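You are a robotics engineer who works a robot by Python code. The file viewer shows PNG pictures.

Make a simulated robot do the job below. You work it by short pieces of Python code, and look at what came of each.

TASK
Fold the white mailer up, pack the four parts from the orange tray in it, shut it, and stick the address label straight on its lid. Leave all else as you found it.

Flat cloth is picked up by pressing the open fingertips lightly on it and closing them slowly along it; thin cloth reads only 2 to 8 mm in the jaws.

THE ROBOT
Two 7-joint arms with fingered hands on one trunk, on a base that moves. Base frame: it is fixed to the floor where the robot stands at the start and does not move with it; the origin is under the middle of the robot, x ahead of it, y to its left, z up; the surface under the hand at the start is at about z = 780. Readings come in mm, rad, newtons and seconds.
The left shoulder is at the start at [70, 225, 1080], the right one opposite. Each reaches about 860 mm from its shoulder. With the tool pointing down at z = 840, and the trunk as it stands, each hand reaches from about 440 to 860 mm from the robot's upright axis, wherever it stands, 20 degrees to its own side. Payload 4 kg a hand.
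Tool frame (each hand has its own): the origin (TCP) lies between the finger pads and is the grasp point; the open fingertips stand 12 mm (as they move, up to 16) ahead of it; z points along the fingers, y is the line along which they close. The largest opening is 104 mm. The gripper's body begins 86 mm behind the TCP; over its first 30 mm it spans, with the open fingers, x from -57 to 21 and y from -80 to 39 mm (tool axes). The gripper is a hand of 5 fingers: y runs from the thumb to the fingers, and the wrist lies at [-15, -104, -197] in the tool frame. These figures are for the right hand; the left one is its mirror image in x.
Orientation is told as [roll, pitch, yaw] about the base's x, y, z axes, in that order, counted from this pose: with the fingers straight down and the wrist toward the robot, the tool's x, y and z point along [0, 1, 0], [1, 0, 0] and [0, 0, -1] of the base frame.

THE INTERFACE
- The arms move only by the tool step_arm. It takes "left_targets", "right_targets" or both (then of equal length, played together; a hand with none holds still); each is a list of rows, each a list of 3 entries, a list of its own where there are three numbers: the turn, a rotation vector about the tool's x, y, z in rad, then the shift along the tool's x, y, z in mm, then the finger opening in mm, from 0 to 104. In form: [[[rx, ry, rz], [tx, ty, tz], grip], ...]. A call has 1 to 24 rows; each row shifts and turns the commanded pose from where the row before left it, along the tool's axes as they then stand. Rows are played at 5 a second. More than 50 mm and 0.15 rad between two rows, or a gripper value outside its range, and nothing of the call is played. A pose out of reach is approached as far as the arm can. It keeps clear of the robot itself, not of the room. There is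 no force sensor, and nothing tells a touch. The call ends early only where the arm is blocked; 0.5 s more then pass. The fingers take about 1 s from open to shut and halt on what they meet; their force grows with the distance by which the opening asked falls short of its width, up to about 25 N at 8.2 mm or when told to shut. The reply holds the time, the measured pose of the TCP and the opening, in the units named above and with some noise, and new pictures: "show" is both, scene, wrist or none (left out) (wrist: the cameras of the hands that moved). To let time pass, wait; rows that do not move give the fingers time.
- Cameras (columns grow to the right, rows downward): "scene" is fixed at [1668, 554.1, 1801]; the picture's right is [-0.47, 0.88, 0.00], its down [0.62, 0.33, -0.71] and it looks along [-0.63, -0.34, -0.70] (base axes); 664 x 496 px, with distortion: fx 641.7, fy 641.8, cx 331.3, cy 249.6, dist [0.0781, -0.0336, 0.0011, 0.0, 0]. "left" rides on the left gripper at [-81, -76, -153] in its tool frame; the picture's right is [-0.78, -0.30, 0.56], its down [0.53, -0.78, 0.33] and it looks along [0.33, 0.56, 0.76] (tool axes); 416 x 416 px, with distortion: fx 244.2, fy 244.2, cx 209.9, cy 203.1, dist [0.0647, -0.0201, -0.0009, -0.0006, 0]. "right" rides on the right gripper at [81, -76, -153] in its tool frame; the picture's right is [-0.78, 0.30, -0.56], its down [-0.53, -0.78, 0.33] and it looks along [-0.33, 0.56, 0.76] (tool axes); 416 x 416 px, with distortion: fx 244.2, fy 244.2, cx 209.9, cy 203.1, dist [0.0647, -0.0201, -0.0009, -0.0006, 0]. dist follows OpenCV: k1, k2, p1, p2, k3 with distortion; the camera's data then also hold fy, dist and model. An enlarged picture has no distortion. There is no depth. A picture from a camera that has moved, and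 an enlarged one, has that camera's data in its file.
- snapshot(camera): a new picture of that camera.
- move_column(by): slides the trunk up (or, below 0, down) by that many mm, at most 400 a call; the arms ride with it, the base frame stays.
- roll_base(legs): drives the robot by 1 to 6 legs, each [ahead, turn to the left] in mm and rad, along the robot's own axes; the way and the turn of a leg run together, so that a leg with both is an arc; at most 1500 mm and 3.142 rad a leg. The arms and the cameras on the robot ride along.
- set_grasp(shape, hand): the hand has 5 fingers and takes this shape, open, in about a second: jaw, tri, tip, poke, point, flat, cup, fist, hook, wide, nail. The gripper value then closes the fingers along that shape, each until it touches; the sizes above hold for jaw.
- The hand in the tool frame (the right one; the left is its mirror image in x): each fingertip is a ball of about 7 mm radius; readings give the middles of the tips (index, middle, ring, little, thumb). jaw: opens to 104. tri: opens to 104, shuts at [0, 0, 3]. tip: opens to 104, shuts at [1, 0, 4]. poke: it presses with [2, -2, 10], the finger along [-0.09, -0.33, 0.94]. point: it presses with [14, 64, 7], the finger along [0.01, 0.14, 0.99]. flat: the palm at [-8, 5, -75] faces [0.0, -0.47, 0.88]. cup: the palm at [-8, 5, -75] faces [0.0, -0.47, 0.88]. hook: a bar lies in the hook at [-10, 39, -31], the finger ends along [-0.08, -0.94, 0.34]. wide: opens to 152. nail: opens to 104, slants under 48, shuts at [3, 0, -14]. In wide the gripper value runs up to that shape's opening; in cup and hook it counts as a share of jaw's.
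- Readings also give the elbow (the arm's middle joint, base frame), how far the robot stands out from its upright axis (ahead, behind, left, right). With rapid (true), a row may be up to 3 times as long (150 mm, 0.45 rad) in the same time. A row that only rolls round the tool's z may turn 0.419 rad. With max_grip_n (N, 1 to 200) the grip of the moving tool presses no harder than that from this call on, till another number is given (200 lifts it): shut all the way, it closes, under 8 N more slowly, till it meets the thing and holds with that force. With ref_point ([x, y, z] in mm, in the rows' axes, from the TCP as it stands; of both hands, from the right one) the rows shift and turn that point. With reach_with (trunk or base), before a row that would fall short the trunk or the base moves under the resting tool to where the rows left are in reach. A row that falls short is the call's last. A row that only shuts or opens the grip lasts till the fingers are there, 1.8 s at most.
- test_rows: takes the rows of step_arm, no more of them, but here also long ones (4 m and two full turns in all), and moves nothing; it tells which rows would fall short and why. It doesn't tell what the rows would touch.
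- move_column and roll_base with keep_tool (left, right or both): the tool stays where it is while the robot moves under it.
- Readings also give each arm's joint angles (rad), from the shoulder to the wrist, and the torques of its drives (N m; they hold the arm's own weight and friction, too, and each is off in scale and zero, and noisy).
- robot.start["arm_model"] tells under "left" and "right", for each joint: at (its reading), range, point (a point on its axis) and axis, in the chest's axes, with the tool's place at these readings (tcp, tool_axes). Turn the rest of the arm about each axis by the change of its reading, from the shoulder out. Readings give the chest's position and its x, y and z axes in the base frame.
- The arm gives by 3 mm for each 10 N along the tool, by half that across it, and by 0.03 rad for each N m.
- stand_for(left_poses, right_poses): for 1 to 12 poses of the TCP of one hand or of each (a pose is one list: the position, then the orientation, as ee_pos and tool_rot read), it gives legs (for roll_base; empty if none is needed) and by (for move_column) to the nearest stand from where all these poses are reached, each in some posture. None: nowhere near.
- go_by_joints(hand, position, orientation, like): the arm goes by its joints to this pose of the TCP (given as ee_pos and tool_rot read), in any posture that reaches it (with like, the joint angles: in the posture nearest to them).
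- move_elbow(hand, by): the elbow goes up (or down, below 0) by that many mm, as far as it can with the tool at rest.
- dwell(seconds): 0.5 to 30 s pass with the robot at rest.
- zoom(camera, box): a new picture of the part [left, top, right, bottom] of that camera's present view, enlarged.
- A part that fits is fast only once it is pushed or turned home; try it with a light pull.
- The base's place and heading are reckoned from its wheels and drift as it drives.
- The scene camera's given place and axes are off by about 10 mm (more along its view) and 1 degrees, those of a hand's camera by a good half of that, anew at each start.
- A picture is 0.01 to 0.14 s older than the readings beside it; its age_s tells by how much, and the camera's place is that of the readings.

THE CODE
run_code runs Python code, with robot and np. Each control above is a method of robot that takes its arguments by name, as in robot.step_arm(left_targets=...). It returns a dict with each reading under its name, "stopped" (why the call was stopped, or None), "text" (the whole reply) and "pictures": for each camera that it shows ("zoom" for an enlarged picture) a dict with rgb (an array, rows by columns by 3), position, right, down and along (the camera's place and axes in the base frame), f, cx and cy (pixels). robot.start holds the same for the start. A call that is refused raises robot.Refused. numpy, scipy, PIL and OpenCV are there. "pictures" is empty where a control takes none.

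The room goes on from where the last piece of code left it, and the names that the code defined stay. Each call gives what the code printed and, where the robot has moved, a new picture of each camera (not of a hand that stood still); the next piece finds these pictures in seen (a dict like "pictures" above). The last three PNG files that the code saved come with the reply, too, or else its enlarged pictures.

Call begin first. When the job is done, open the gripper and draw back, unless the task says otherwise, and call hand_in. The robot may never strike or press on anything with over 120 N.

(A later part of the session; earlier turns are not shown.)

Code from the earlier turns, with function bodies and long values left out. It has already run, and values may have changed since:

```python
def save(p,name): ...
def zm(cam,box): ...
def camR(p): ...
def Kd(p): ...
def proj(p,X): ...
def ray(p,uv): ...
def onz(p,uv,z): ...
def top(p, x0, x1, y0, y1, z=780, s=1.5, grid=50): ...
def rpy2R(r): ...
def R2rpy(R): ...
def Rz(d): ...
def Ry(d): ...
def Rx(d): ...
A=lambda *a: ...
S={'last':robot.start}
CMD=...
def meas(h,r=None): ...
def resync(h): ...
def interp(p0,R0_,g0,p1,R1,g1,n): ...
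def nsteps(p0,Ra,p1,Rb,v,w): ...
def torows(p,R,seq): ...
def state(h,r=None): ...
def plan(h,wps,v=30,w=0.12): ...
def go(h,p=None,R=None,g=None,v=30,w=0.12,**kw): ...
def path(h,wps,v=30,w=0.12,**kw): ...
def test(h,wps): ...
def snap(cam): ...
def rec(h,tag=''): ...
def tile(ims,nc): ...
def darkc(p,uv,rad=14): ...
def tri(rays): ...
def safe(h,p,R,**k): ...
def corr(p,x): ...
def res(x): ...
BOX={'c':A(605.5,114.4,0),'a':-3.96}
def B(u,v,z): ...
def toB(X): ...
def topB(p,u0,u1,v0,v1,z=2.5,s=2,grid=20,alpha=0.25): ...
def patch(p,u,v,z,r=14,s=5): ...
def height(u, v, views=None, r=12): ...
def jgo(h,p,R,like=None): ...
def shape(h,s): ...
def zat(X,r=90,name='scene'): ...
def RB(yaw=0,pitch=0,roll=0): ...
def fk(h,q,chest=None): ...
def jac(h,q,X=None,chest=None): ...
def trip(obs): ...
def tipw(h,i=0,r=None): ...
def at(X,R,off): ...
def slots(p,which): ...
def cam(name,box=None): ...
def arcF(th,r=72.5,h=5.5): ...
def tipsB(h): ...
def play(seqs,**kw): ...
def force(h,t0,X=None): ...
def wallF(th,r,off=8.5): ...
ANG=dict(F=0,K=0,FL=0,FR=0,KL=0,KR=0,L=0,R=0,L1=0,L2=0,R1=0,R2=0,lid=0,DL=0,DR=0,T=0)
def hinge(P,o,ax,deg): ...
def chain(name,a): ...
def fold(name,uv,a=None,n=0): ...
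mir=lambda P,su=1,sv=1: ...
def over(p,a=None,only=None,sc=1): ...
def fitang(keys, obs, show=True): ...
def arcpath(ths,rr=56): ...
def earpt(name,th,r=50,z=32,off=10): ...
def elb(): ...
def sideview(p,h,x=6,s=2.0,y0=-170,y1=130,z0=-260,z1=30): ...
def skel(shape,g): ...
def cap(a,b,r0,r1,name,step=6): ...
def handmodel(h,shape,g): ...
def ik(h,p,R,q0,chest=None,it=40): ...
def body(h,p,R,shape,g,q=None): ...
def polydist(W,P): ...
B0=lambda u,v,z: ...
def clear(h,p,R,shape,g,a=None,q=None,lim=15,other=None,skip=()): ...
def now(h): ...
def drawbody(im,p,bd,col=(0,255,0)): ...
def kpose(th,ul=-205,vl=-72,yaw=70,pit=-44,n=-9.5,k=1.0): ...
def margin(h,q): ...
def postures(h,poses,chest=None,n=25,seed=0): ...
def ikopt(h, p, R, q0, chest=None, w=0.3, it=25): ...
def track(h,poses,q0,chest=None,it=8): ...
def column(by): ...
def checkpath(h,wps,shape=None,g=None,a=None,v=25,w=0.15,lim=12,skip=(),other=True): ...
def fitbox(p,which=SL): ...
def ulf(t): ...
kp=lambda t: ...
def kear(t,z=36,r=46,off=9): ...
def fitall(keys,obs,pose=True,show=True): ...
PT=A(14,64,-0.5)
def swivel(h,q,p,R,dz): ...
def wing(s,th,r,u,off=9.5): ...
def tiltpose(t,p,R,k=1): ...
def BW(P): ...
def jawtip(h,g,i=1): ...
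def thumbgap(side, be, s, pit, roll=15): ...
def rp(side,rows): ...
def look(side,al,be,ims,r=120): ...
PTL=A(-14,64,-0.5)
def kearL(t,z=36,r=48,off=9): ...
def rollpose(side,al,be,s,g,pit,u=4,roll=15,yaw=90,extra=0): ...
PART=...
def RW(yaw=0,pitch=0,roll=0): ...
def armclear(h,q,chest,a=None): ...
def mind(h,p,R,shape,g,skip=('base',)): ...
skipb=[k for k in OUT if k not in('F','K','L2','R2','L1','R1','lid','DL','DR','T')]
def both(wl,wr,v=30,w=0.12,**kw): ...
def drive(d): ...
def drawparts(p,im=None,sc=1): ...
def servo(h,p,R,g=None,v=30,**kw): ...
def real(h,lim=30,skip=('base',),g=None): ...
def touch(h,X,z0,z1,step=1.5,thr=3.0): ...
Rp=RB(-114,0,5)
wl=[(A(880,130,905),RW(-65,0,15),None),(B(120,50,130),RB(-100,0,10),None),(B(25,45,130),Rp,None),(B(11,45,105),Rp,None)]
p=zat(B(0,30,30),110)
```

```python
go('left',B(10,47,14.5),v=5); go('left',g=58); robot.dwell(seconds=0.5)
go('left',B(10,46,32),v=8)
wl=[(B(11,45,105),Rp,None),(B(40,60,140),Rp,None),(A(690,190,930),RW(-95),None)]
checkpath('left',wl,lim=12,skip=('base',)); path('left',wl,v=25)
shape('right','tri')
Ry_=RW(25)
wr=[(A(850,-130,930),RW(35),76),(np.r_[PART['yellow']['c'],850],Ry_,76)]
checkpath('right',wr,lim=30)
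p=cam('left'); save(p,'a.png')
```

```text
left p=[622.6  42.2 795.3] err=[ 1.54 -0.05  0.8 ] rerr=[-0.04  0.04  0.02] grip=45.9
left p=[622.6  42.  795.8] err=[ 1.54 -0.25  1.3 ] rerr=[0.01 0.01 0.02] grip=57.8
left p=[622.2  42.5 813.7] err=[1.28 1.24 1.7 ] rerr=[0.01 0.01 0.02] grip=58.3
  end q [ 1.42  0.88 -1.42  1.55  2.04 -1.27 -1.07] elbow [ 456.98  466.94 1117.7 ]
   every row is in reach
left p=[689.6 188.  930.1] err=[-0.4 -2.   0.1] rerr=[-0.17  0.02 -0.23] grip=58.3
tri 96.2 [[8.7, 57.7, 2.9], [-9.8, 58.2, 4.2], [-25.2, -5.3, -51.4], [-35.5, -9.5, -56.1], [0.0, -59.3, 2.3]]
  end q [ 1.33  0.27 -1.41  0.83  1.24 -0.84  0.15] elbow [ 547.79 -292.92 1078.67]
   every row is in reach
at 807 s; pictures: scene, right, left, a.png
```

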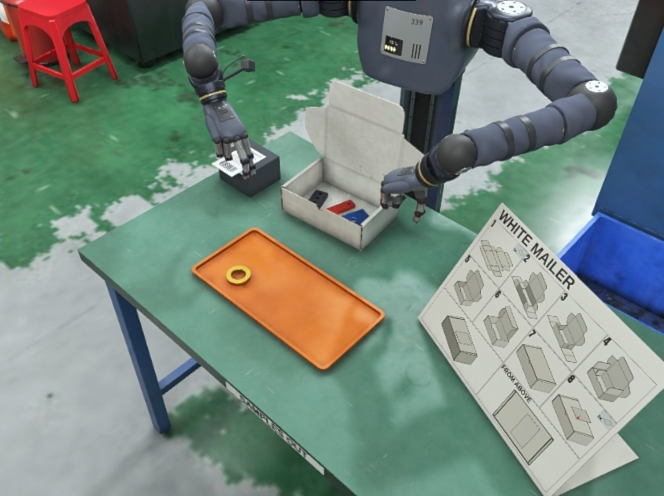

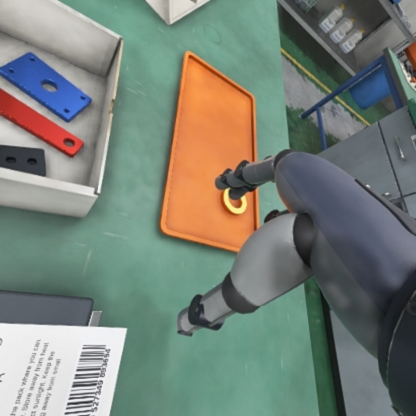

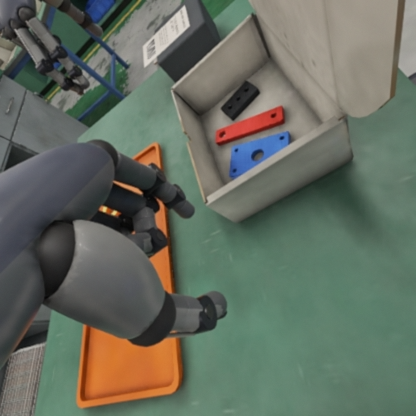

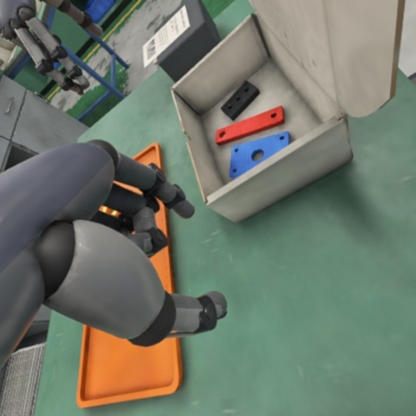

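```python
LP1=cam('right',[0,276,140,416]); save(LP1,'b.png')
path('right',wr,v=25); real('right',40)
PART['yellow']['z']=795.5
pl=zat(np.r_[PART['yellow']['c'],794],60,'right'); save(drawparts(pl),'a.png')
```

```text
right p=[908.5 -88.3 847.6] err=[-1.   2.7 -2.4] rerr=[ 0.03  0.08 -0.02] grip=79.0
  clear:  elbow [549.3, -291.4, 1080.3]
at 813 s; pictures: scene, right, b.png, a.png
```

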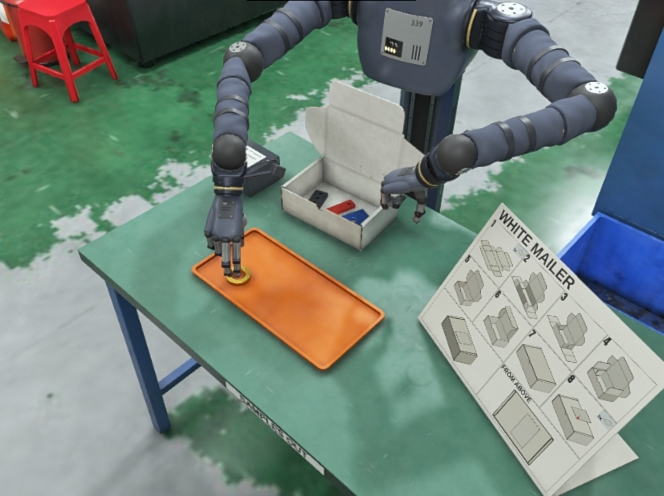

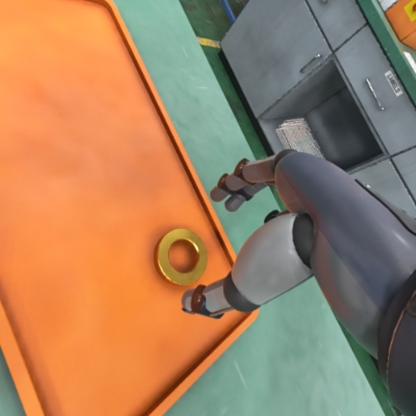

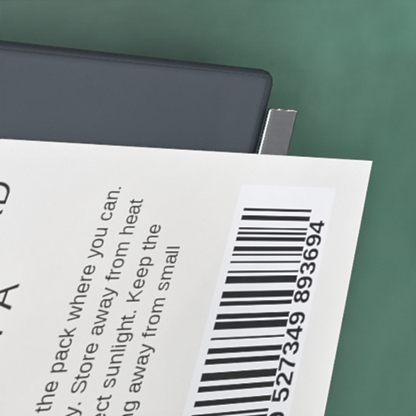

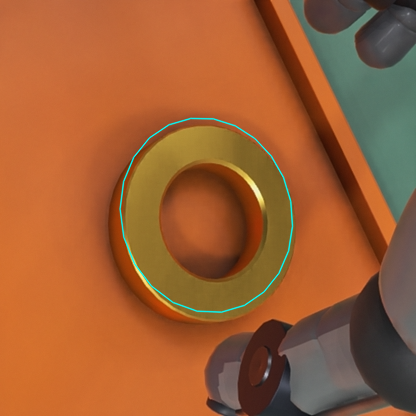

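```python
c=onz(pl,[(209,223)],795)[0]; print(c); PART['yellow']['c']=c[:2]
off=servo('right',np.r_[c[:2],813],Ry_,72,v=15)
f=touch('right',CMD['right']['p'],800,790,thr=2.5)
print([tipw('right',i) for i in (0,1,4)])
go('right',CMD['right']['p']+A(0,0,1.6),v=5)
go('right',g=60); go('right',g=36,max_grip_n=12); robot.dwell(seconds=0.5)
zg=meas('right')[0][2]; print('grip z',zg)
go('right',CMD['right']['p']+A(0,0,25),v=6)
p=zat(np.r_[c[:2],814],80); p2=zat(np.r_[c[:2],814],70,'right'); save(tile([p,p2],2),'a.png')
```

```text
[907.05 -93.19 795.  ]
right p=[905.8 -91.6 812.5] err=[-1.25  1.59 -0.5 ] rerr=[-0.02  0.05 -0.02] grip=69.9
right p=[907.5 -91.  813.1] err=[-0.8   3.78 -0.4 ] rerr=[-0.02  0.05 -0.02] grip=71.0
right p=[907.6 -94.9 798.7] err=[-0.7  -0.12 -1.3 ] rerr=[-0.02  0.05 -0.02] grip=71.0
right p=[907.  -93.6 798.7] err=[-1.3   1.18  0.2 ] rerr=[-0.05  0.1   0.1 ] grip=71.0
    798.5 dz 0.2 [-0.93 -0.3   1.56]
right p=[908.2 -93.6 796.7] err=[-0.1   1.18 -0.3 ] rerr=[-0.02  0.05  0.04] grip=71.0
    797.0 dz -0.3 [-0.73 -0.2   1.53]
right p=[908.6 -94.1 795.8] err=[0.3  0.68 0.3 ] rerr=[ 0.02 -0.05  0.04] grip=71.0
    795.5 dz 0.3 [-0.26 -0.06  1.46]
right p=[908.3 -94.1 795.4] err=[-0.    0.68  1.4 ] rerr=[ 0.02 -0.05 -0.02] grip=71.0
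    794.0 dz 1.4 [-0.52 -0.17  4.75]
[array([944.37, -67.81, 792.14]), array([951.02, -83.24, 790.74]), array([ 868.4 , -111.7 ,  792.86])]
right p=[908.4 -94.1 795.6] err=[0.1  0.68 0.  ] rerr=[ 0.02 -0.05 -0.02] grip=71.0
right p=[908.1 -94.1 795.5] err=[-0.2   0.68 -0.1 ] rerr=[-0.02  0.05 -0.02] grip=59.2
right p=[908.2 -94.1 795.6] err=[-0.1   0.68  0.  ] rerr=[-0.02  0.05 -0.02] grip=48.1
grip z 795.6
right p=[908.2 -93.  821.2] err=[-0.1   1.78  0.6 ] rerr=[0.03 0.08 0.04] grip=47.7
at 822 s; pictures: scene, right, a.png
```

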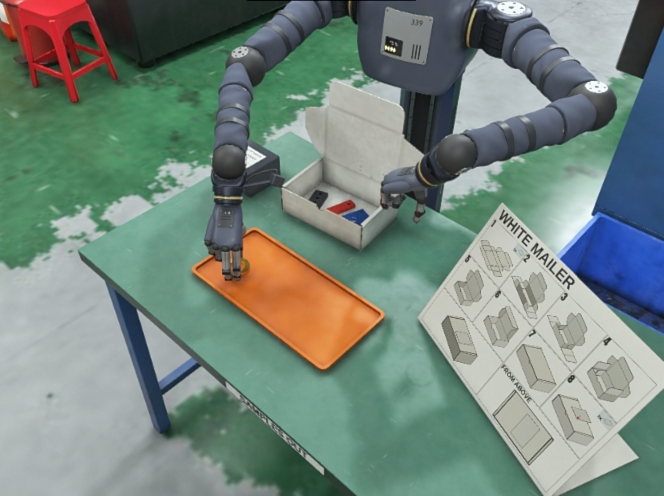

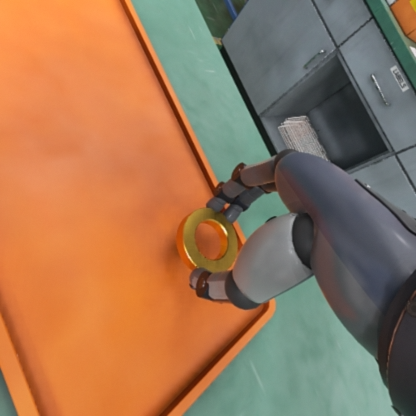

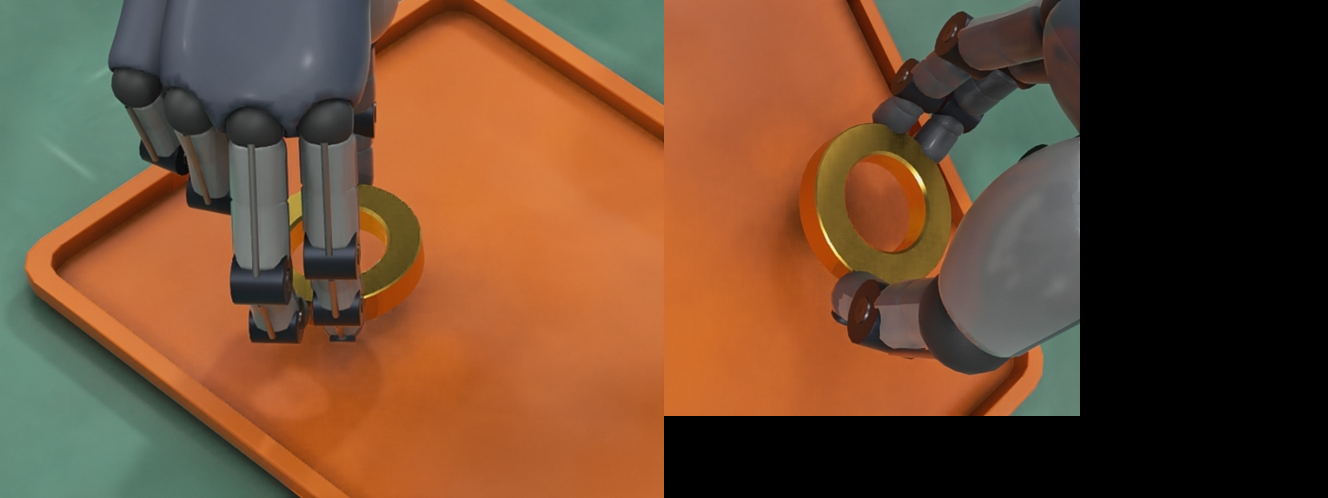

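```python
Rp=RB(115)
wl=[(A(650,235,960),RW(-100,0,10),None)]
checkpath('left',wl,lim=20)
path('left',wl)
wr=[(A(880,-90,905),RW(40),None),(B(120,0,130),RB(95),None),(B(25,38,130),Rp,None),(B(12,40,105),Rp,None)]
checkpath('right',wr+[(B(12,40,26),Rp,None)],g=62,lim=14,skip=('base',))
```

```text
end q [ 1.52  1.13 -1.49  1.79  2.08 -1.19 -1.24] elbow [ 392.23  515.79 1144.79]
   every row is in reach
left p=[649.9 234.1 960.6] err=[-0.1 -0.9  0.6] rerr=[-0.13 -0.41 -0.04] grip=58.3
  21/22 [12. 40. 46.] L2:mid2=9
  22/22 [12. 40. 26.] FL:mid1=13 KL:mid1=12 L2:mid1=7
  end q [ 1.11  0.39 -1.38  1.55  1.62 -1.1  -0.86] elbow [ 514.27 -331.28 1014.61]
   every row is in reach
at 823 s; pictures: scene, left
```

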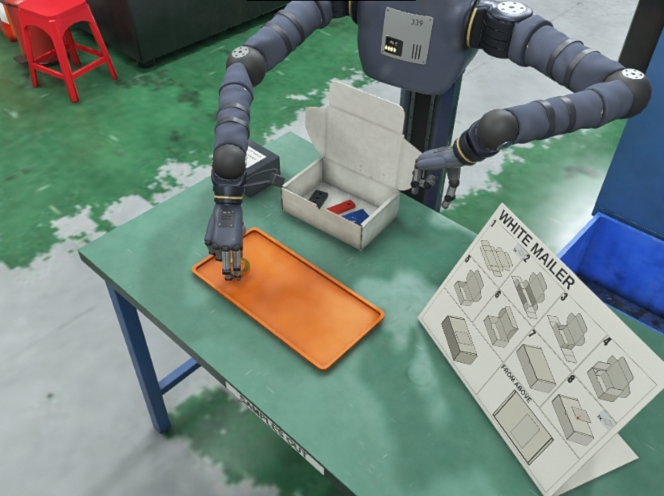

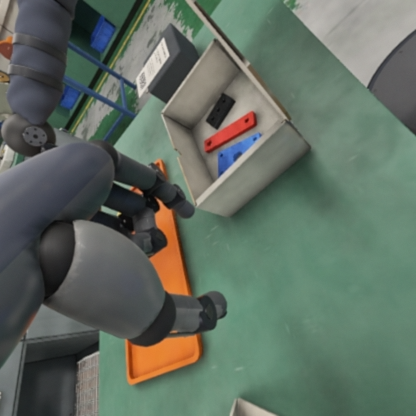

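```python
path('right',wr,v=25,w=0.1); real('right',20)
go('right',B(12,40,45),v=15); real('right',20)
f=touch('right',B(12,41,0),809,797,step=1.5,thr=3.0)
print(toB(meas('right')[0]))
p=zat(B(0,30,30),110); save(p,'a.png')
```

```text
right p=[622.   36.4 886.3] err=[-0.03  1.37  1.3 ] rerr=[-0.02  0.47 -0.02] grip=45.9
  clear:  elbow [531.0, -338.6, 1058.3]
right p=[620.7  36.1 826.5] err=[-1.33  1.07  1.5 ] rerr=[-0.19 -0.18 -0.02] grip=45.9
  clear: L:mid1=19 L2:mid1=12 elbow [525.0, -336.2, 1031.5]
right p=[621.9  38.8 809.4] err=[-0.28  2.78  0.4 ] rerr=[-0.22 -0.07 -0.03] grip=45.9
right p=[621.8  37.1 808. ] err=[-0.38  1.08  0.5 ] rerr=[-0.22 -0.07 -0.03] grip=45.9
    807.5 dz 0.5 [-0.07 -0.2   0.19]
right p=[622.3  37.9 805.5] err=[ 0.12  1.88 -0.5 ] rerr=[-0.24 -0.19 -0.02] grip=45.9
    806.0 dz -0.5 [ 0.36 -0.63  0.7 ]
right p=[622.3  37.5 804.4] err=[ 0.12  1.48 -0.1 ] rerr=[-0.19 -0.18 -0.02] grip=45.9
    804.5 dz -0.1 [ 0.26 -0.18  0.21]
right p=[621.9  37.5 804.2] err=[-0.28  1.48  1.2 ] rerr=[-0.15 -0.1  -0.14] grip=45.9
    803.0 dz 1.2 [1.18 0.48 2.06]
right p=[621.9  37.6 804.2] err=[-0.28  1.58  2.7 ] rerr=[-0.04 -0.07 -0.14] grip=45.9
    801.5 dz 2.7 [ 0.26 -0.4   4.78]
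[11.5  42.52 24.2 ]
at 832 s; pictures: scene, right, a.png
```

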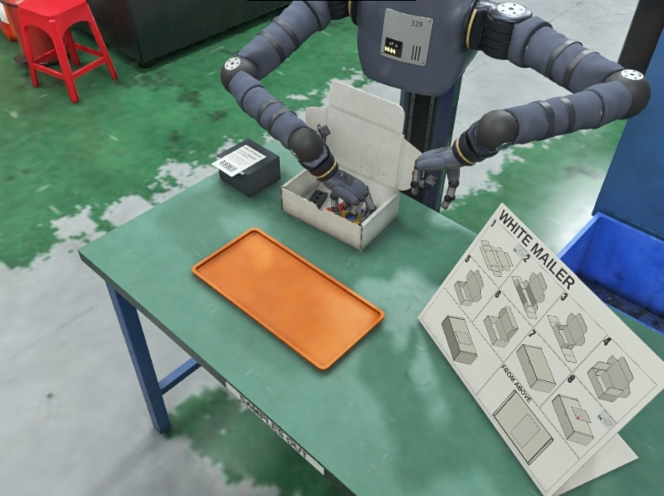

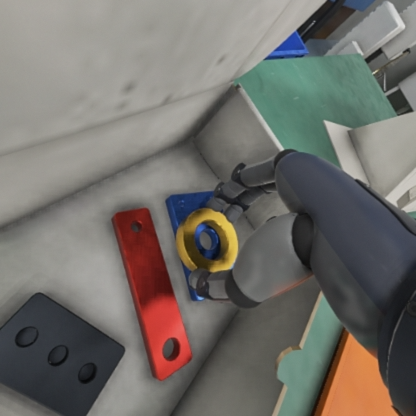

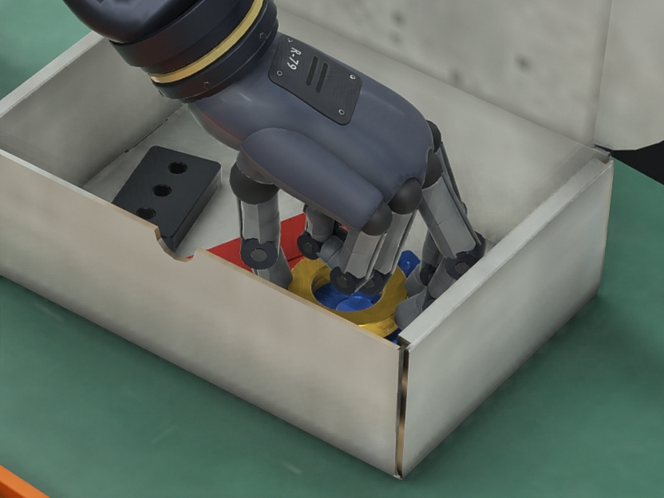

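```python
go('right',B(12,41,24),v=5); go('right',g=62); robot.dwell(seconds=0.5)
go('right',B(12,40,45),v=8)
path('right',[(B(12,38,105),Rp,None),(B(45,10,140),Rp,None)],v=25)
p=cam('right'); im=topB(p,-100,100,-140,140,z=13,s=3); save(im,'a.png')
```

```text
right p=[620.8  37.7 805. ] err=[-1.38  1.68  1.  ] rerr=[-0.08 -0.14 -0.02] grip=45.9
right p=[620.9  37.5 805.1] err=[-1.28  1.48  1.1 ] rerr=[ 0.05 -0.16 -0.08] grip=65.2
right p=[621.   36.  826.3] err=[-1.03  0.97  1.3 ] rerr=[-0.31 -0.15 -0.08] grip=63.3
right p=[650.5   2.5 921.1] err=[0.14 1.91 1.1 ] rerr=[-0.13 -0.16 -0.02] grip=63.3
at 837 s; pictures: scene, right, a.png
```

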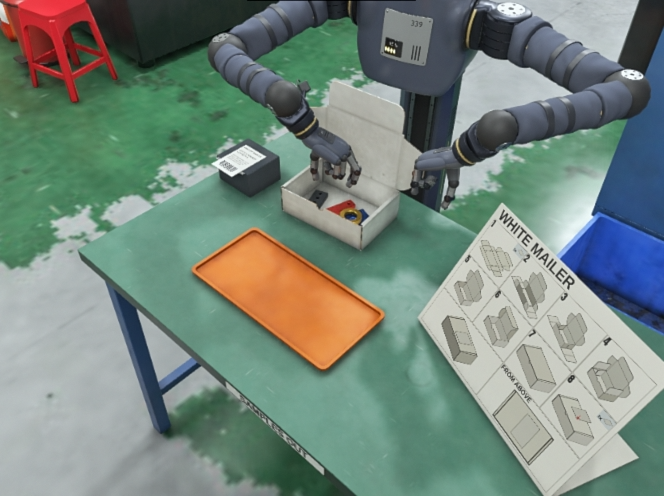

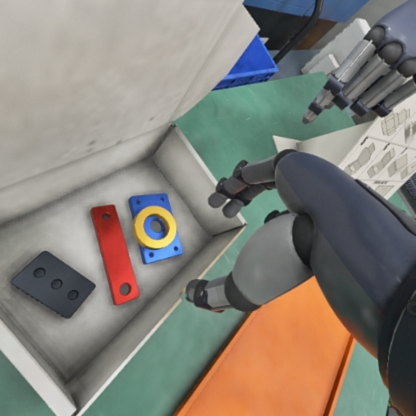

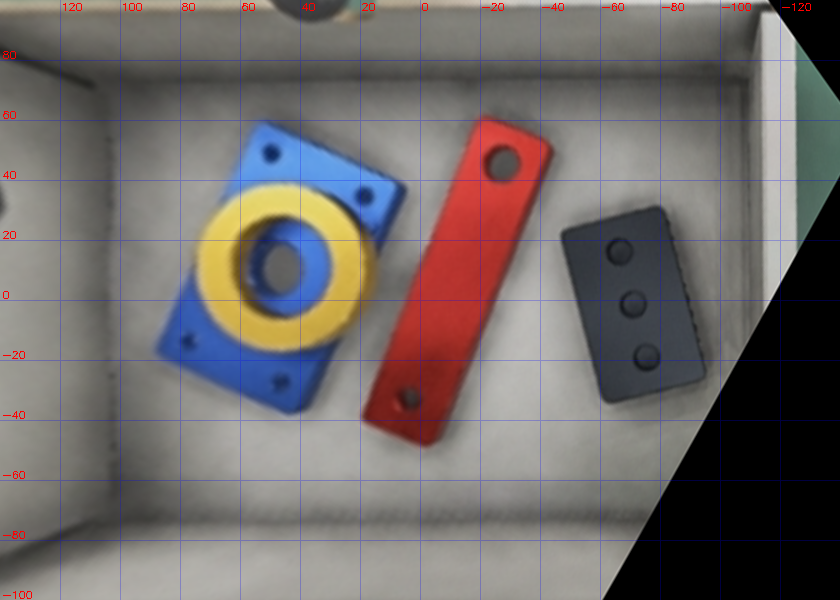

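```python
def flapwp(h,panel,th,s=56,r=53,n=-9,yaw=85,pitch=-30,lid=None):
    sg=1 if panel=='DL' else -1
    a=dict(ANG); a[panel]=th
    if lid is not None: a['lid']=lid
    X=BW(fold(panel,[(-150-s,sg*(107.5+r))],a,n))[0]; R=RB(-sg*yaw,pitch)
    return at(X,R,PTL if h=='left' else PT),R,a,X
q=np.array(S['last']['left_joint angles'])
Rh=RB(125); ph=B(5,-12,23); qh,e=ikopt('right',ph,Rh,S['last']['right_joint angles']); ob=body('right',ph,Rh,'jaw',0,qh)
print(clear('right',ph,Rh,'jaw',0,None,qh,20,None,('base',)))
for th in (-20,0,30,60,90,110,128):
    p,R,a,X=flapwp('left','DL',th,yaw=80+th*0.15); q,e=ikopt('left',p,R,q)
    print(th,toB(X).round(0),round(e,3),fk('left',q)[2][3].round(0),clear('left',p,R,'point',0,a,q,20,ob))
```

```text
table:idx3=12
-20 [-110.  154.  129.] 0.0 [ 278.  551. 1118.] DL:idx2=-4
0 [-92. 160. 130.] 0.0 [ 293.  545. 1092.] DL:idx2=-0
30 [-65. 158. 132.] 0.0 [ 320.  525. 1041.] DL:idx3=1
60 [-42. 142. 134.] 0.001 [353. 494. 998.] DL:idx3=1
90 [-31. 117. 135.] 0.0 [382. 466. 977.] DL:idx3=1 cardback:wrist=33 cardside:wrist=33
110 [-31.  98. 135.] 0.0 [396. 452. 971.] DL:idx3=1
128 [-36.  82. 134.] 0.0 [404. 443. 968.] DL:idx3=1
at 837 s; pictures: none, as the robot has not moved
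```

```python
shape('right','jaw'); go('right',g=4,max_grip_n=200)
wr=[(B(20,-12,110),Rh,4),(B(6,-12,60),Rh,4),(B(5,-12,32),Rh,4)]
checkpath('right',wr,lim=14,skip=('base',)); path('right',wr,v=20)
t0R=np.array(S['last']['right_joint torques'])
print(tipsB('right').round(1))
for z in (22,17,13):
    go('right',B(5,-12,z),v=5); print(z,force('right',t0R))
shape('left','point')
p0,R0_,_,_=flapwp('left','DL',0,r=100,n=-22,yaw=85,pitch=-15)
p1,R1_,_,_=flapwp('left','DL',0,r=52,n=-22,yaw=85,pitch=-15)
wl=[(CMD['left']['p']+A(-10,50,20),RB(-88,-10),None),(p0,R0_,None),(p1,R1_,None)]
checkpath('left',wl,lim=14)
```

```text
jaw 96.9 [[5.9, 59.0, 3.6], [-11.4, 59.3, 4.2], [-27.5, 51.5, 2.1], [-43.9, 48.4, -15.4], [0.0, -59.5, 1.0]]
right p=[650.7   2.9 921.1] err=[0.34 2.31 1.1 ] rerr=[-0.13 -0.16 -0.02] grip=6.4
  end q [ 1.12  0.5  -1.38  1.61  1.73 -1.2  -1.07] elbow [ 505.34 -366.52 1022.08]
   every row is in reach
right p=[606.6 -13.8 813.9] err=[-1.01  1.62  1.9 ] rerr=[-0.15  0.18  0.17] grip=4.2
[[ -7.   -6.6  30.6]
 [  7.6   2.4  30. ]
 [ 19.7  13.   32.8]
 [ 31.   23.6  45.6]
 [  9.6 -18.3  30.6]]
right p=[608.4 -13.8 805.5] err=[0.79 1.62 3.5 ] rerr=[0.05 0.03 0.06] grip=4.5
22 [ 0.44 -0.56  3.76]
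right p=[608.3 -13.6 805.2] err=[0.69 1.82 8.2 ] rerr=[-0.18 -0.15 -0.11] grip=4.9
17 [ 0.78 -2.29 13.02]
right p=[607.5 -12.2 805.8] err=[-0.11  3.22 12.8 ] rerr=[-0.13 -0.26 -0.11] grip=3.6
13 [-0.63 -3.17 21.12]
point 0.1 [[-13.4, 65.5, -0.6], [8.2, -8.7, -52.0], [25.1, -9.6, -57.2], [36.2, -9.0, -61.6], [-19.0, 32.4, -26.5]]
  11/11 [-97. 222. 112.] DL:idx2=10
  end q [ 1.17  1.38 -1.43  2.    2.3  -1.   -1.37] elbow [ 307.4   544.13 1120.14]
   every row is in reach
at 848 s; pictures: scene, right, left
```

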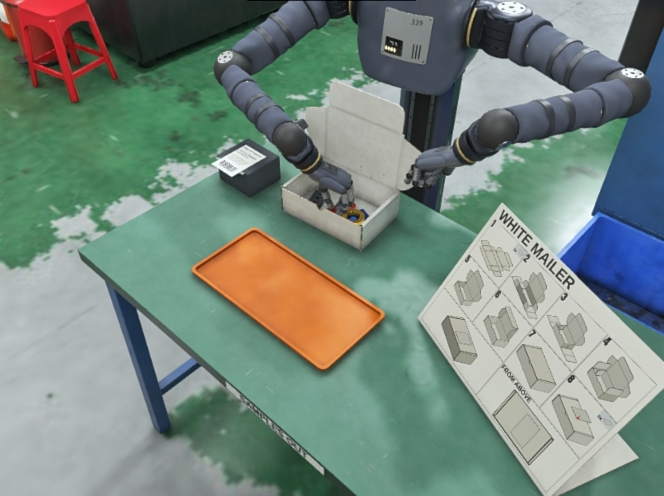

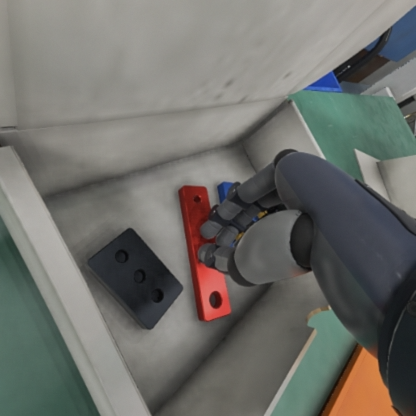

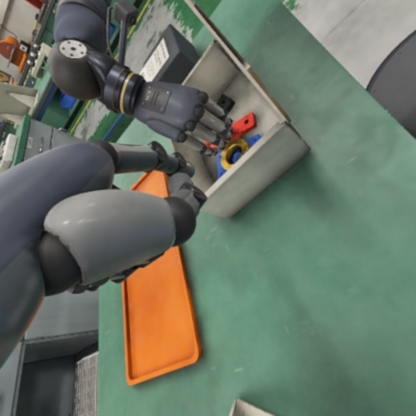

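```python
go('right',B(5,-12,16),v=5); print(force('right',t0R))
path('left',wl[:2],v=25); real('left',40)
path('left',wl[2:],v=15); real('left',40)
p=zat(B(-60,110,130),150); save(over(p,only=['lid','DL','K','T']),'a.png')
```

```text
right p=[607.7 -12.3 805.3] err=[0.09 3.12 9.3 ] rerr=[-0.18 -0.15 -0.11] grip=5.3
[ 0.34 -3.36 16.9 ]
left p=[549.3 279.4 892.5] err=[1.76 0.91 0.49] rerr=[-0.24  0.01  0.13] grip=95.8
  clear: DL:idx3=35 elbow [297.1, 549.0, 1130.8]
left p=[540.7 230.9 892.8] err=[ 0.08 -0.09  0.79] rerr=[-0.13  0.01  0.01] grip=95.8
  clear: DL:idx2=10 elbow [311.2, 545.5, 1129.7]
at 853 s; pictures: scene, left, a.png
```

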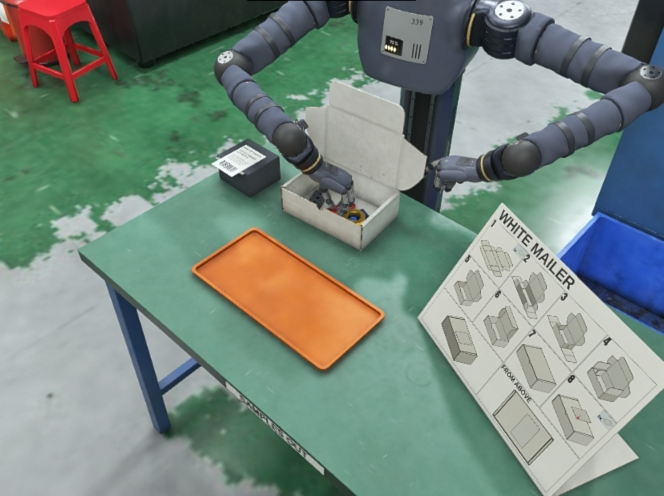

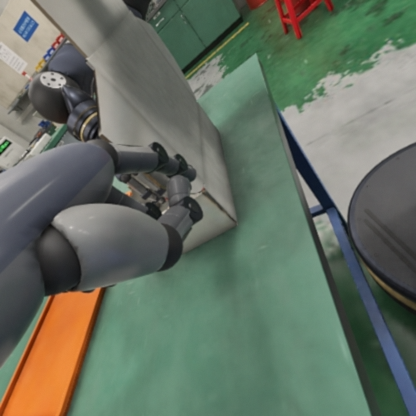

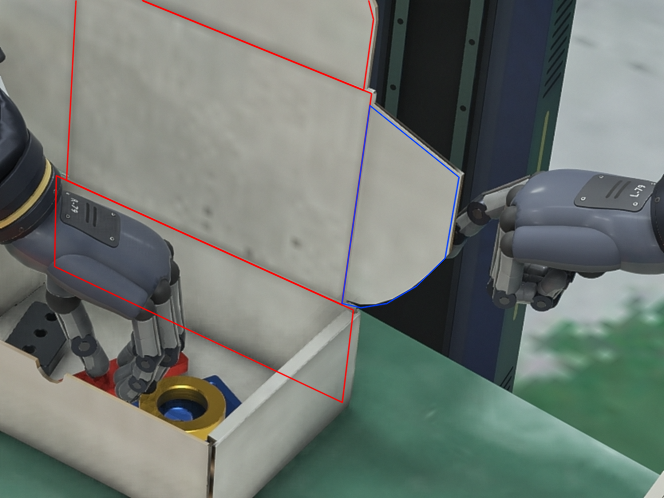

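```python
print(S['last']['left_fingertips'],toB(tipw('left',0)))
def flapseq(h,panel,ths,s=56,r=52):
    return [flapwp(h,panel,th,s=s,r=r,yaw=85+th*0.08,pitch=-15)[:2]+(None,) for th in ths]
t0=np.array(S['last']['left_joint torques'])
path('left',flapseq('left','DL',[0,10,20,30,40,50]),v=10); print(force('left',t0,tipw('left',0)),toB(tipw('left',0)))
p=zat(B(-60,110,150),170); save(over(p,dict(ANG,DL=50),only=['lid','DL','K','T']),'a.png')
```

```text
[[-14.3, 61.2, -0.5], [10.3, -7.0, -57.9], [24.9, -9.6, -62.7], [36.9, -9.4, -66.4], [-17.0, 30.7, -26.5]] [-105.82  162.12  129.25]
left p=[598.4 210.2 897.9] err=[-0.02  0.19  1.49] rerr=[ 0.2  -0.14 -0.2 ] grip=95.8
[-2.71  1.4  -2.8 ] [-50.15 150.69 133.97]
at 856 s; pictures: scene, right, left, a.png
```

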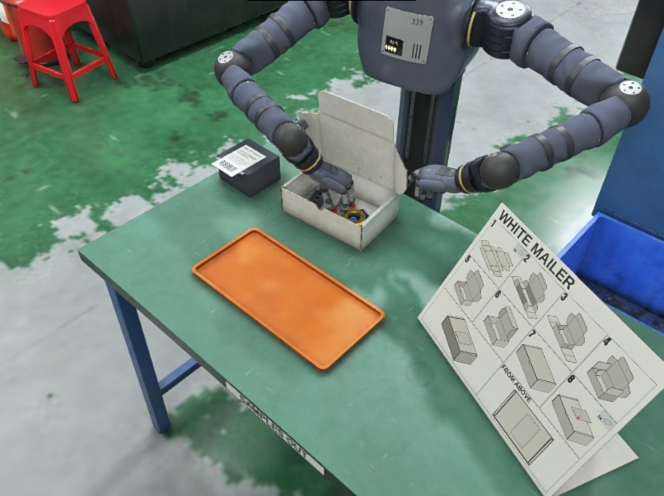

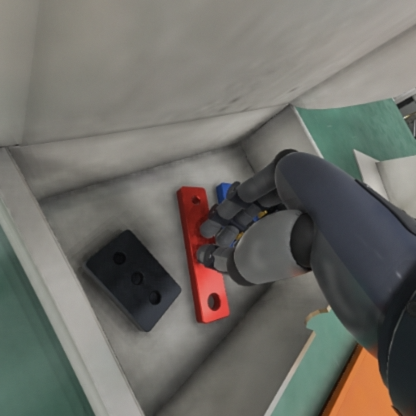

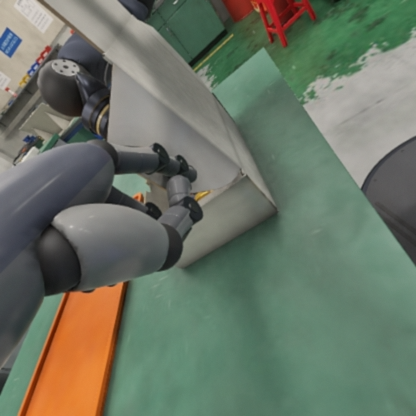

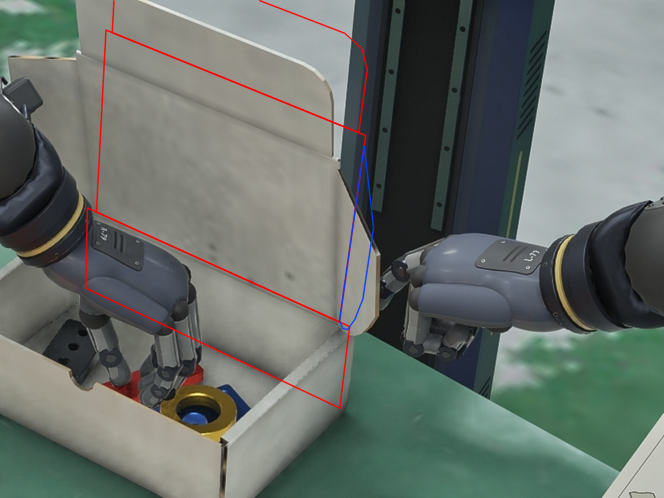

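```python
obs=[(p,'lid',(-299,-107.5),1.5,(77,56)),(p,'lid',(-299,107.5),1.5,(335,159)),(p,'DL',(-269,171.5),1.5,(377,255)),(p,'DL',(-213,171.5),1.5,(376,316)),(p,'DR',(-269,-171.5),1.5,(10,58))]
A0=dict(ANG)
print(fitall(['lid','DL'],obs,pose=False)); print(ANG)
real('right',30)
```

```text
box [604.39  -2.82] -8.29 {'lid': 10.3, 'DL': 32.4} res mm [-1.4 -2.7  0.8  1.   0.   0.2  0.3  0.8 -1.1 -1. ]
None
{'F': 89, 'K': 88, 'FL': 90, 'FR': 90, 'KL': 90, 'KR': 90, 'L': 90, 'R': 90, 'L1': 90, 'L2': 90, 'R1': 90, 'R2': 90, 'lid': 10.29265050017488, 'DL': 32.35527425613897, 'DR': 0, 'T': 0}
  clear: lid:cam=27 DR:cam=20 table:mid3=14 elbow [504.6, -362.4, 1023.5]
at 856 s; pictures: none, as the robot has not moved
```

```python
def flapseq(h,panel,tl,s=56,r=50):
    return [flapwp(h,panel,th,s=s,r=r,yaw=85+th*0.08,pitch=-15,lid=l)[:2]+(None,) for th,l in tl]
path('left',flapseq('left','DL',[(42,10),(55,9),(70,7),(85,5),(100,3)]),v=8); print(force('left',t0,tipw('left',0)),toB(tipw('left',0)))
ANG.update(DL=100,lid=3)
p=zat(B(-60,110,150),170); save(over(p,only=['lid','DL','K','T']),'a.png'); real('left',30)
```

```text
left p=[619.5 166.8 894.5] err=[0.78 1.37 1.49] rerr=[-0.12  0.02 -0.01] grip=95.8
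[-1.2   1.48 -2.18] [-25.43 111.02 130.24]
  clear: DL:idx3=3 elbow [419.1, 496.8, 1109.8]
at 858 s; pictures: scene, left, a.png
```

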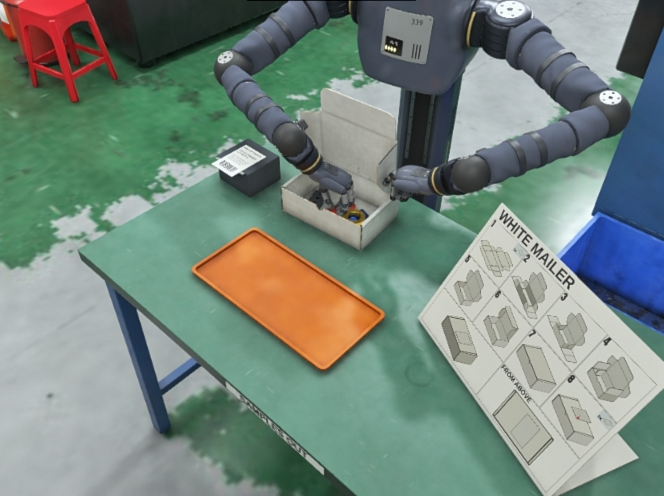

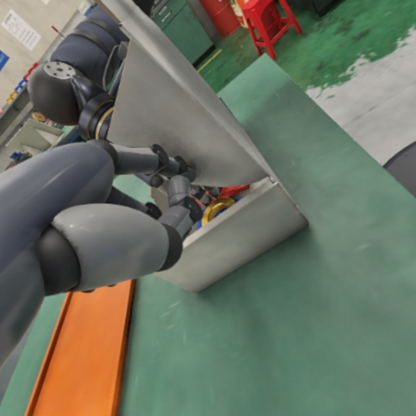

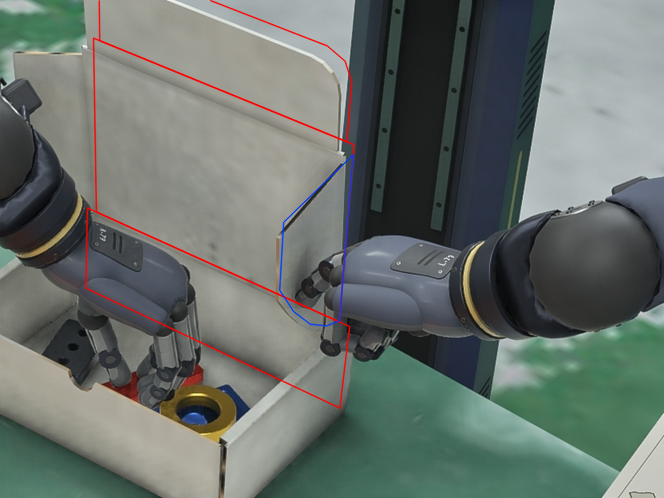

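```python
path('left',flapseq('left','DL',[(112,6),(122,6),(131,6)]),v=8); print(force('left',t0,tipw('left',0)),toB(tipw('left',0)))
ANG.update(DL=128,lid=6); robot.dwell(seconds=1.0)
p=zat(B(-60,110,150),170); pr=cam('right'); real('left',30)
path('left',flapseq('left','DL',[(115,6),(100,6),(85,5),(70,5)]),v=10); robot.dwell(seconds=1.0)
p2=zat(B(-60,110,150),170); pr2=cam('right')
save(tile([over(p,only=['lid','DL']),over(p2,dict(ANG,DL=90),only=['lid','DL'])],2),'a.png')
save(tile([over(pr,only=['lid','DL'],sc=2),over(pr2,dict(ANG,DL=90),only=['lid','DL'],sc=2)],2),'b.png')
```

```text
left p=[613.5 139.  891.6] err=[0.37 0.04 0.87] rerr=[-0.23  0.06  0.18] grip=0.0
[ 0.49  1.24 -1.71] [-30.7   82.26 128.82]
  clear: DL:idx3=-1 elbow [432.8, 482.5, 1112.0]
left p=[616.3 191.4 893. ] err=[ 1.31 -0.89  1.47] rerr=[-0.2  -0.08  0.03] grip=96.0
at 864 s; pictures: scene, left, a.png, b.png
```

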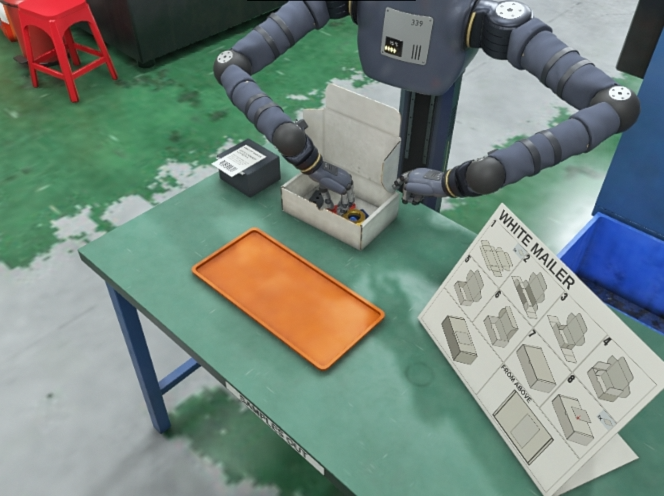

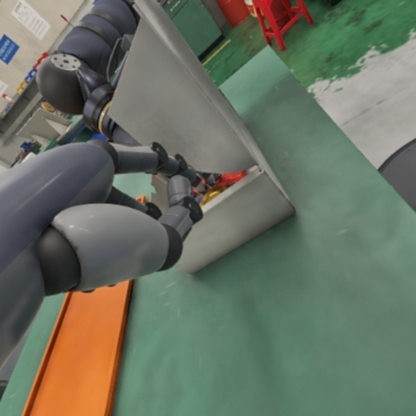

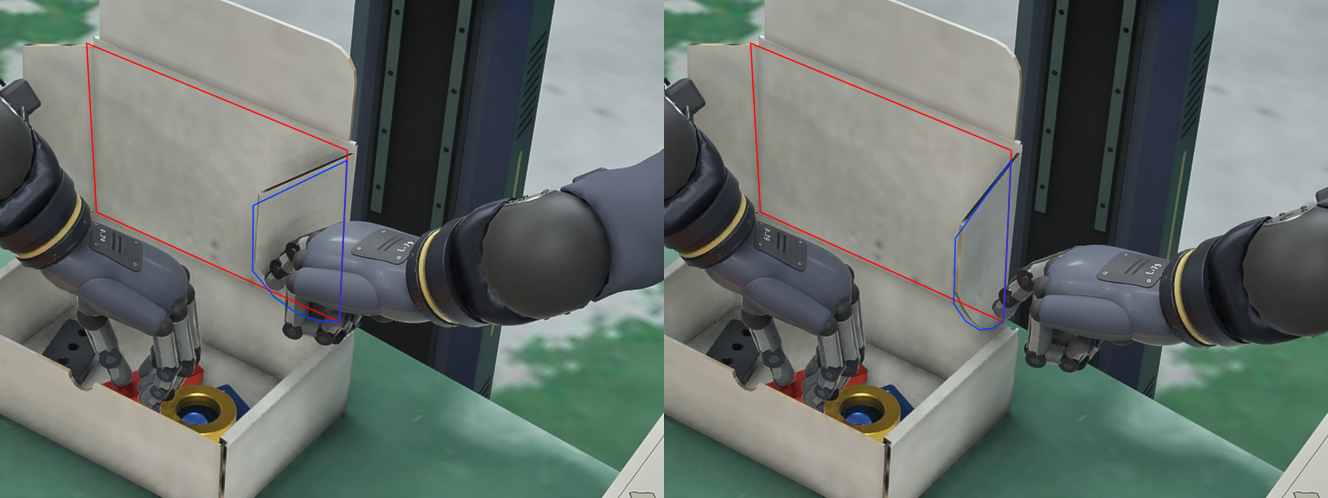

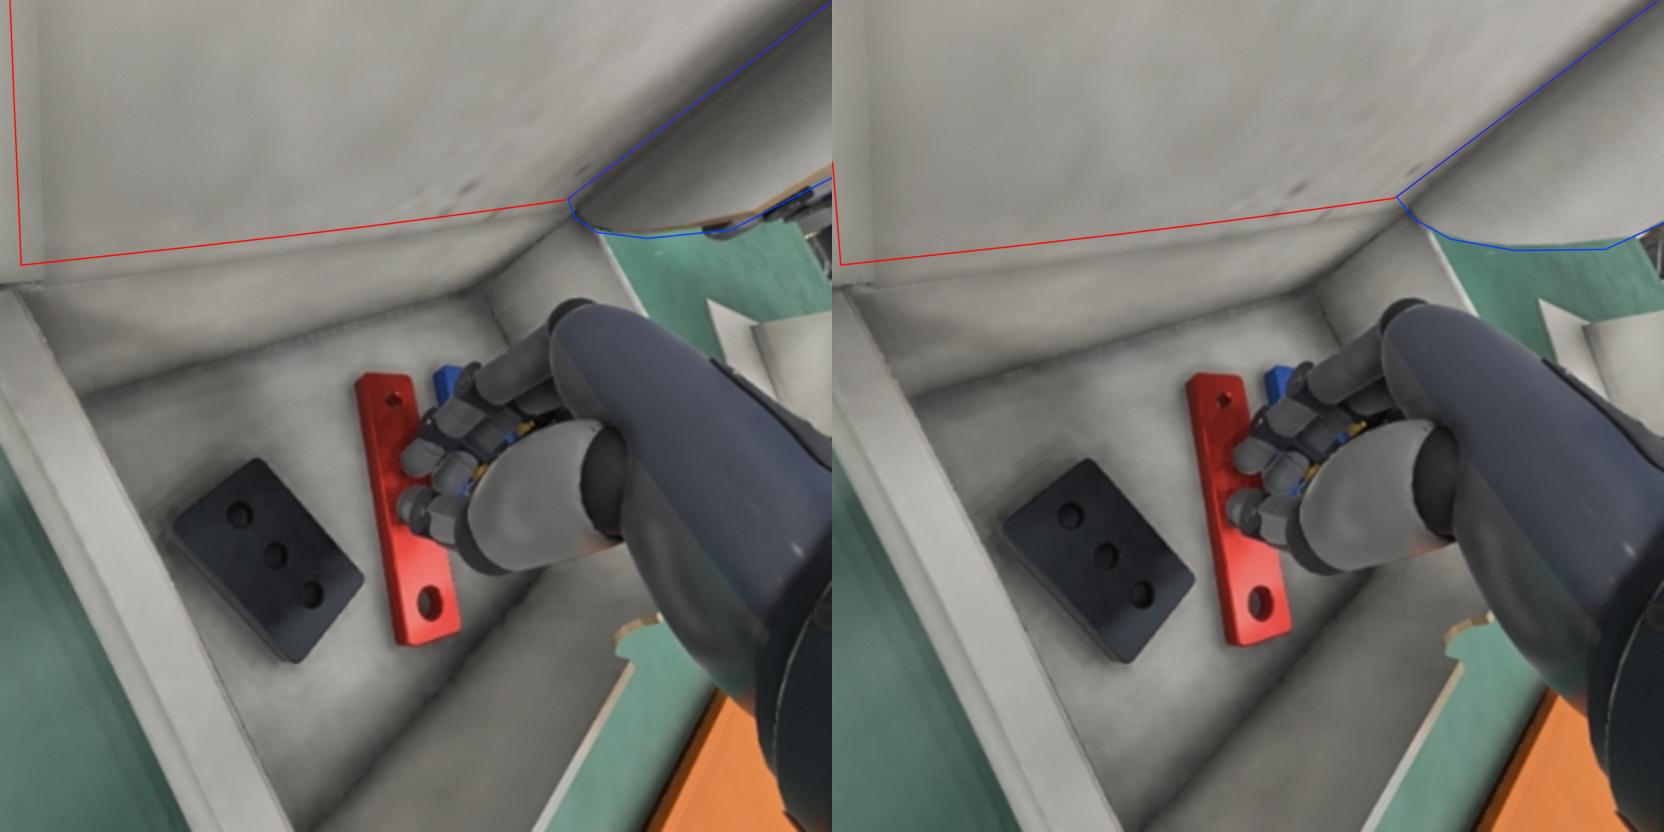

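```python
ANG.update(DL=92,lid=1)
fitall(['lid','DL'],[(p2,'lid',(-299,-107.5),1.5,(94,38)),(p2,'lid',(-299,107.5),0,(355,143)),(p2,'DL',(-269,171.5),0,(299,224)),(p2,'DL',(-213,171.5),0,(295,287))],pose=False)
save(over(zat(B(-50,107,150),90),only=['lid','DL']),'a.png')
Rhl=RB(-150)
for pos in ((5,-12),(-50,-20),(0,-36),(-25,-35),(10,-14)):
  for yaw in (-140,-150):
    ph=B(*pos,23); qh,e=ikopt('left',ph,RB(yaw),S['last']['left_joint angles'])
    T=toB(np.array([ph+RB(yaw)@jawtip('left',4,i) for i in range(5)]))
    print(pos,yaw,round(e,3),clear('left',ph,RB(yaw),'jaw',0,dict(ANG,lid=11),qh,30,None,('base','table')),T[:,:2].round(0).tolist())
```

```text
box [604.39  -2.82] -8.29 {'lid': 1.4, 'DL': 90.7} res mm [ 1.  -1.5  1.3 -1.1 -0.3 -0.3 -1.4  3.9]
(5, -12) -140 0.001 DL:cam=-5 [[-5.0, -13.0], [6.0, -26.0], [16.0, -38.0], [24.0, -51.0], [12.0, -6.0]]
(5, -12) -150 0.001 lid:forearm=29 DL:cam=13 T:forearm=24 [[-5.0, -11.0], [3.0, -26.0], [11.0, -40.0], [17.0, -54.0], [13.0, -7.0]]
(-50, -20) -140 0.001 K:idx1=-4 lid:palm=-12 DL:cam=-19 T:forearm=5 [[-60.0, -21.0], [-49.0, -34.0], [-39.0, -46.0], [-31.0, -59.0], [-43.0, -14.0]]
(-50, -20) -150 0.001 K:mid1=-5 lid:palm=-11 DL:cam=-16 T:forearm=2 [[-60.0, -19.0], [-52.0, -34.0], [-44.0, -48.0], [-38.0, -62.0], [-42.0, -15.0]]
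(0, -36) -140 0.0 FR:lit1=29 lid:forearm=20 DL:cam=0 T:forearm=16 R2:lit1=24 [[-10.0, -37.0], [1.0, -50.0], [11.0, -62.0], [19.0, -75.0], [7.0, -30.0]]
(0, -36) -150 0.001 FR:lit2=27 lid:forearm=17 DL:forearm=14 T:forearm=10 R:lit1=29 R2:lit1=22 [[-10.0, -35.0], [-2.0, -50.0], [6.0, -64.0], [12.0, -78.0], [8.0, -31.0]]
(-25, -35) -140 0.0 K:idx1=21 lid:idx1=9 DL:cam=-5 T:forearm=10 R2:lit1=25 [[-35.0, -36.0], [-24.0, -49.0], [-14.0, -61.0], [-6.0, -74.0], [-18.0, -29.0]]
(-25, -35) -150 0.001 K:idx1=19 KR:lit1=28 lid:idx1=8 DL:cam=1 T:forearm=5 R2:lit1=23 [[-35.0, -34.0], [-27.0, -49.0], [-19.0, -63.0], [-13.0, -77.0], [-17.0, -30.0]]
(10, -14) -140 0.0 DL:cam=-2 [[-0.0, -15.0], [11.0, -28.0], [21.0, -40.0], [29.0, -53.0], [17.0, -8.0]]
(10, -14) -150 0.001 lid:forearm=29 DL:cam=18 T:forearm=24 [[0.0, -13.0], [8.0, -28.0], [16.0, -42.0], [22.0, -56.0], [18.0, -9.0]]
at 864 s; pictures: a.png
```

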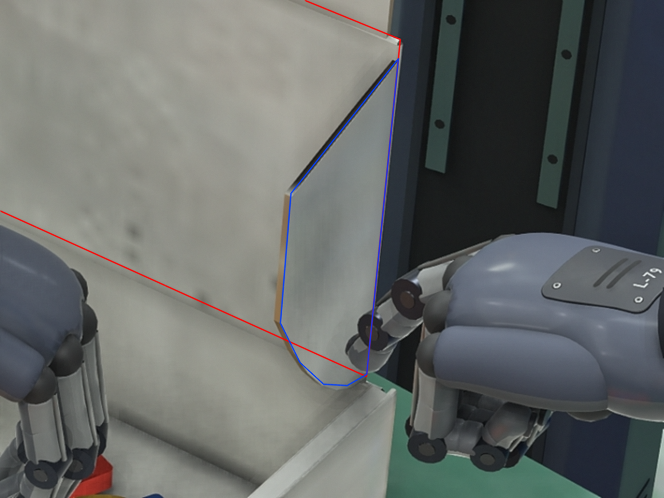

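```python
ANG.update(DL=91.5)
go('left',CMD['left']['p']+Rz(BOX['a'])@A(40,25,20),v=25)
go('right',B(5,-12,30),v=6)
wr=[(B(8,-14,110),Rh,None),(B(50,-120,160),RB(105),None),(B(10,-250,165),RB(90,-10),None)]
checkpath('right',wr,lim=14,skip=('base',)); path('right',wr,v=25)
shape('right','point'); shape('left','jaw'); go('left',g=4,max_grip_n=200)
Rhl=RB(-152)
wl=[(B(70,110,160),RB(-125),4),(B(45,10,140),Rhl,4),(B(15,-15,105),Rhl,4),(B(14,-15,33),Rhl,4)]
checkpath('left',wl,lim=18,skip=('base',))
```

```text
left p=[660.4 210.5 911.8] err=[ 2.22 -0.76  0.27] rerr=[-0.2  -0.08  0.03] grip=96.0
right p=[607.1 -14.3 810.3] err=[-0.51  1.12  0.3 ] rerr=[-0.13 -0.    0.12] grip=2.2
  end q [ 1.06  1.39 -1.09  2.01  2.15 -1.07 -1.01] elbow [ 305.15 -546.29 1118.93]
   every row is in reach
right p=[ 578.6 -248.6  947.3] err=[0.36 3.05 2.3 ] rerr=[0.15 0.04 0.12] grip=2.7
point 0.0 [[13.7, 67.1, -2.2], [-9.7, -8.3, -51.8], [-25.7, -10.2, -60.0], [-36.1, -9.9, -61.8], [26.6, 38.0, -24.7]]
jaw 91.0 [[-6.5, 59.0, 2.8], [10.7, 50.0, 4.5], [27.2, 49.0, 2.2], [42.2, 45.8, -13.8], [-1.2, -56.1, 1.8]]
left p=[660.2 209.9 911.9] err=[ 2.02 -1.36  0.37] rerr=[-0.07  0.01 -0.  ] grip=4.2
  end q [ 1.32  0.16 -1.62  1.19  2.01 -1.54 -1.81] elbow [ 551.94  256.71 1067.43]
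   every row is in reach
at 877 s; pictures: scene, right, left
```

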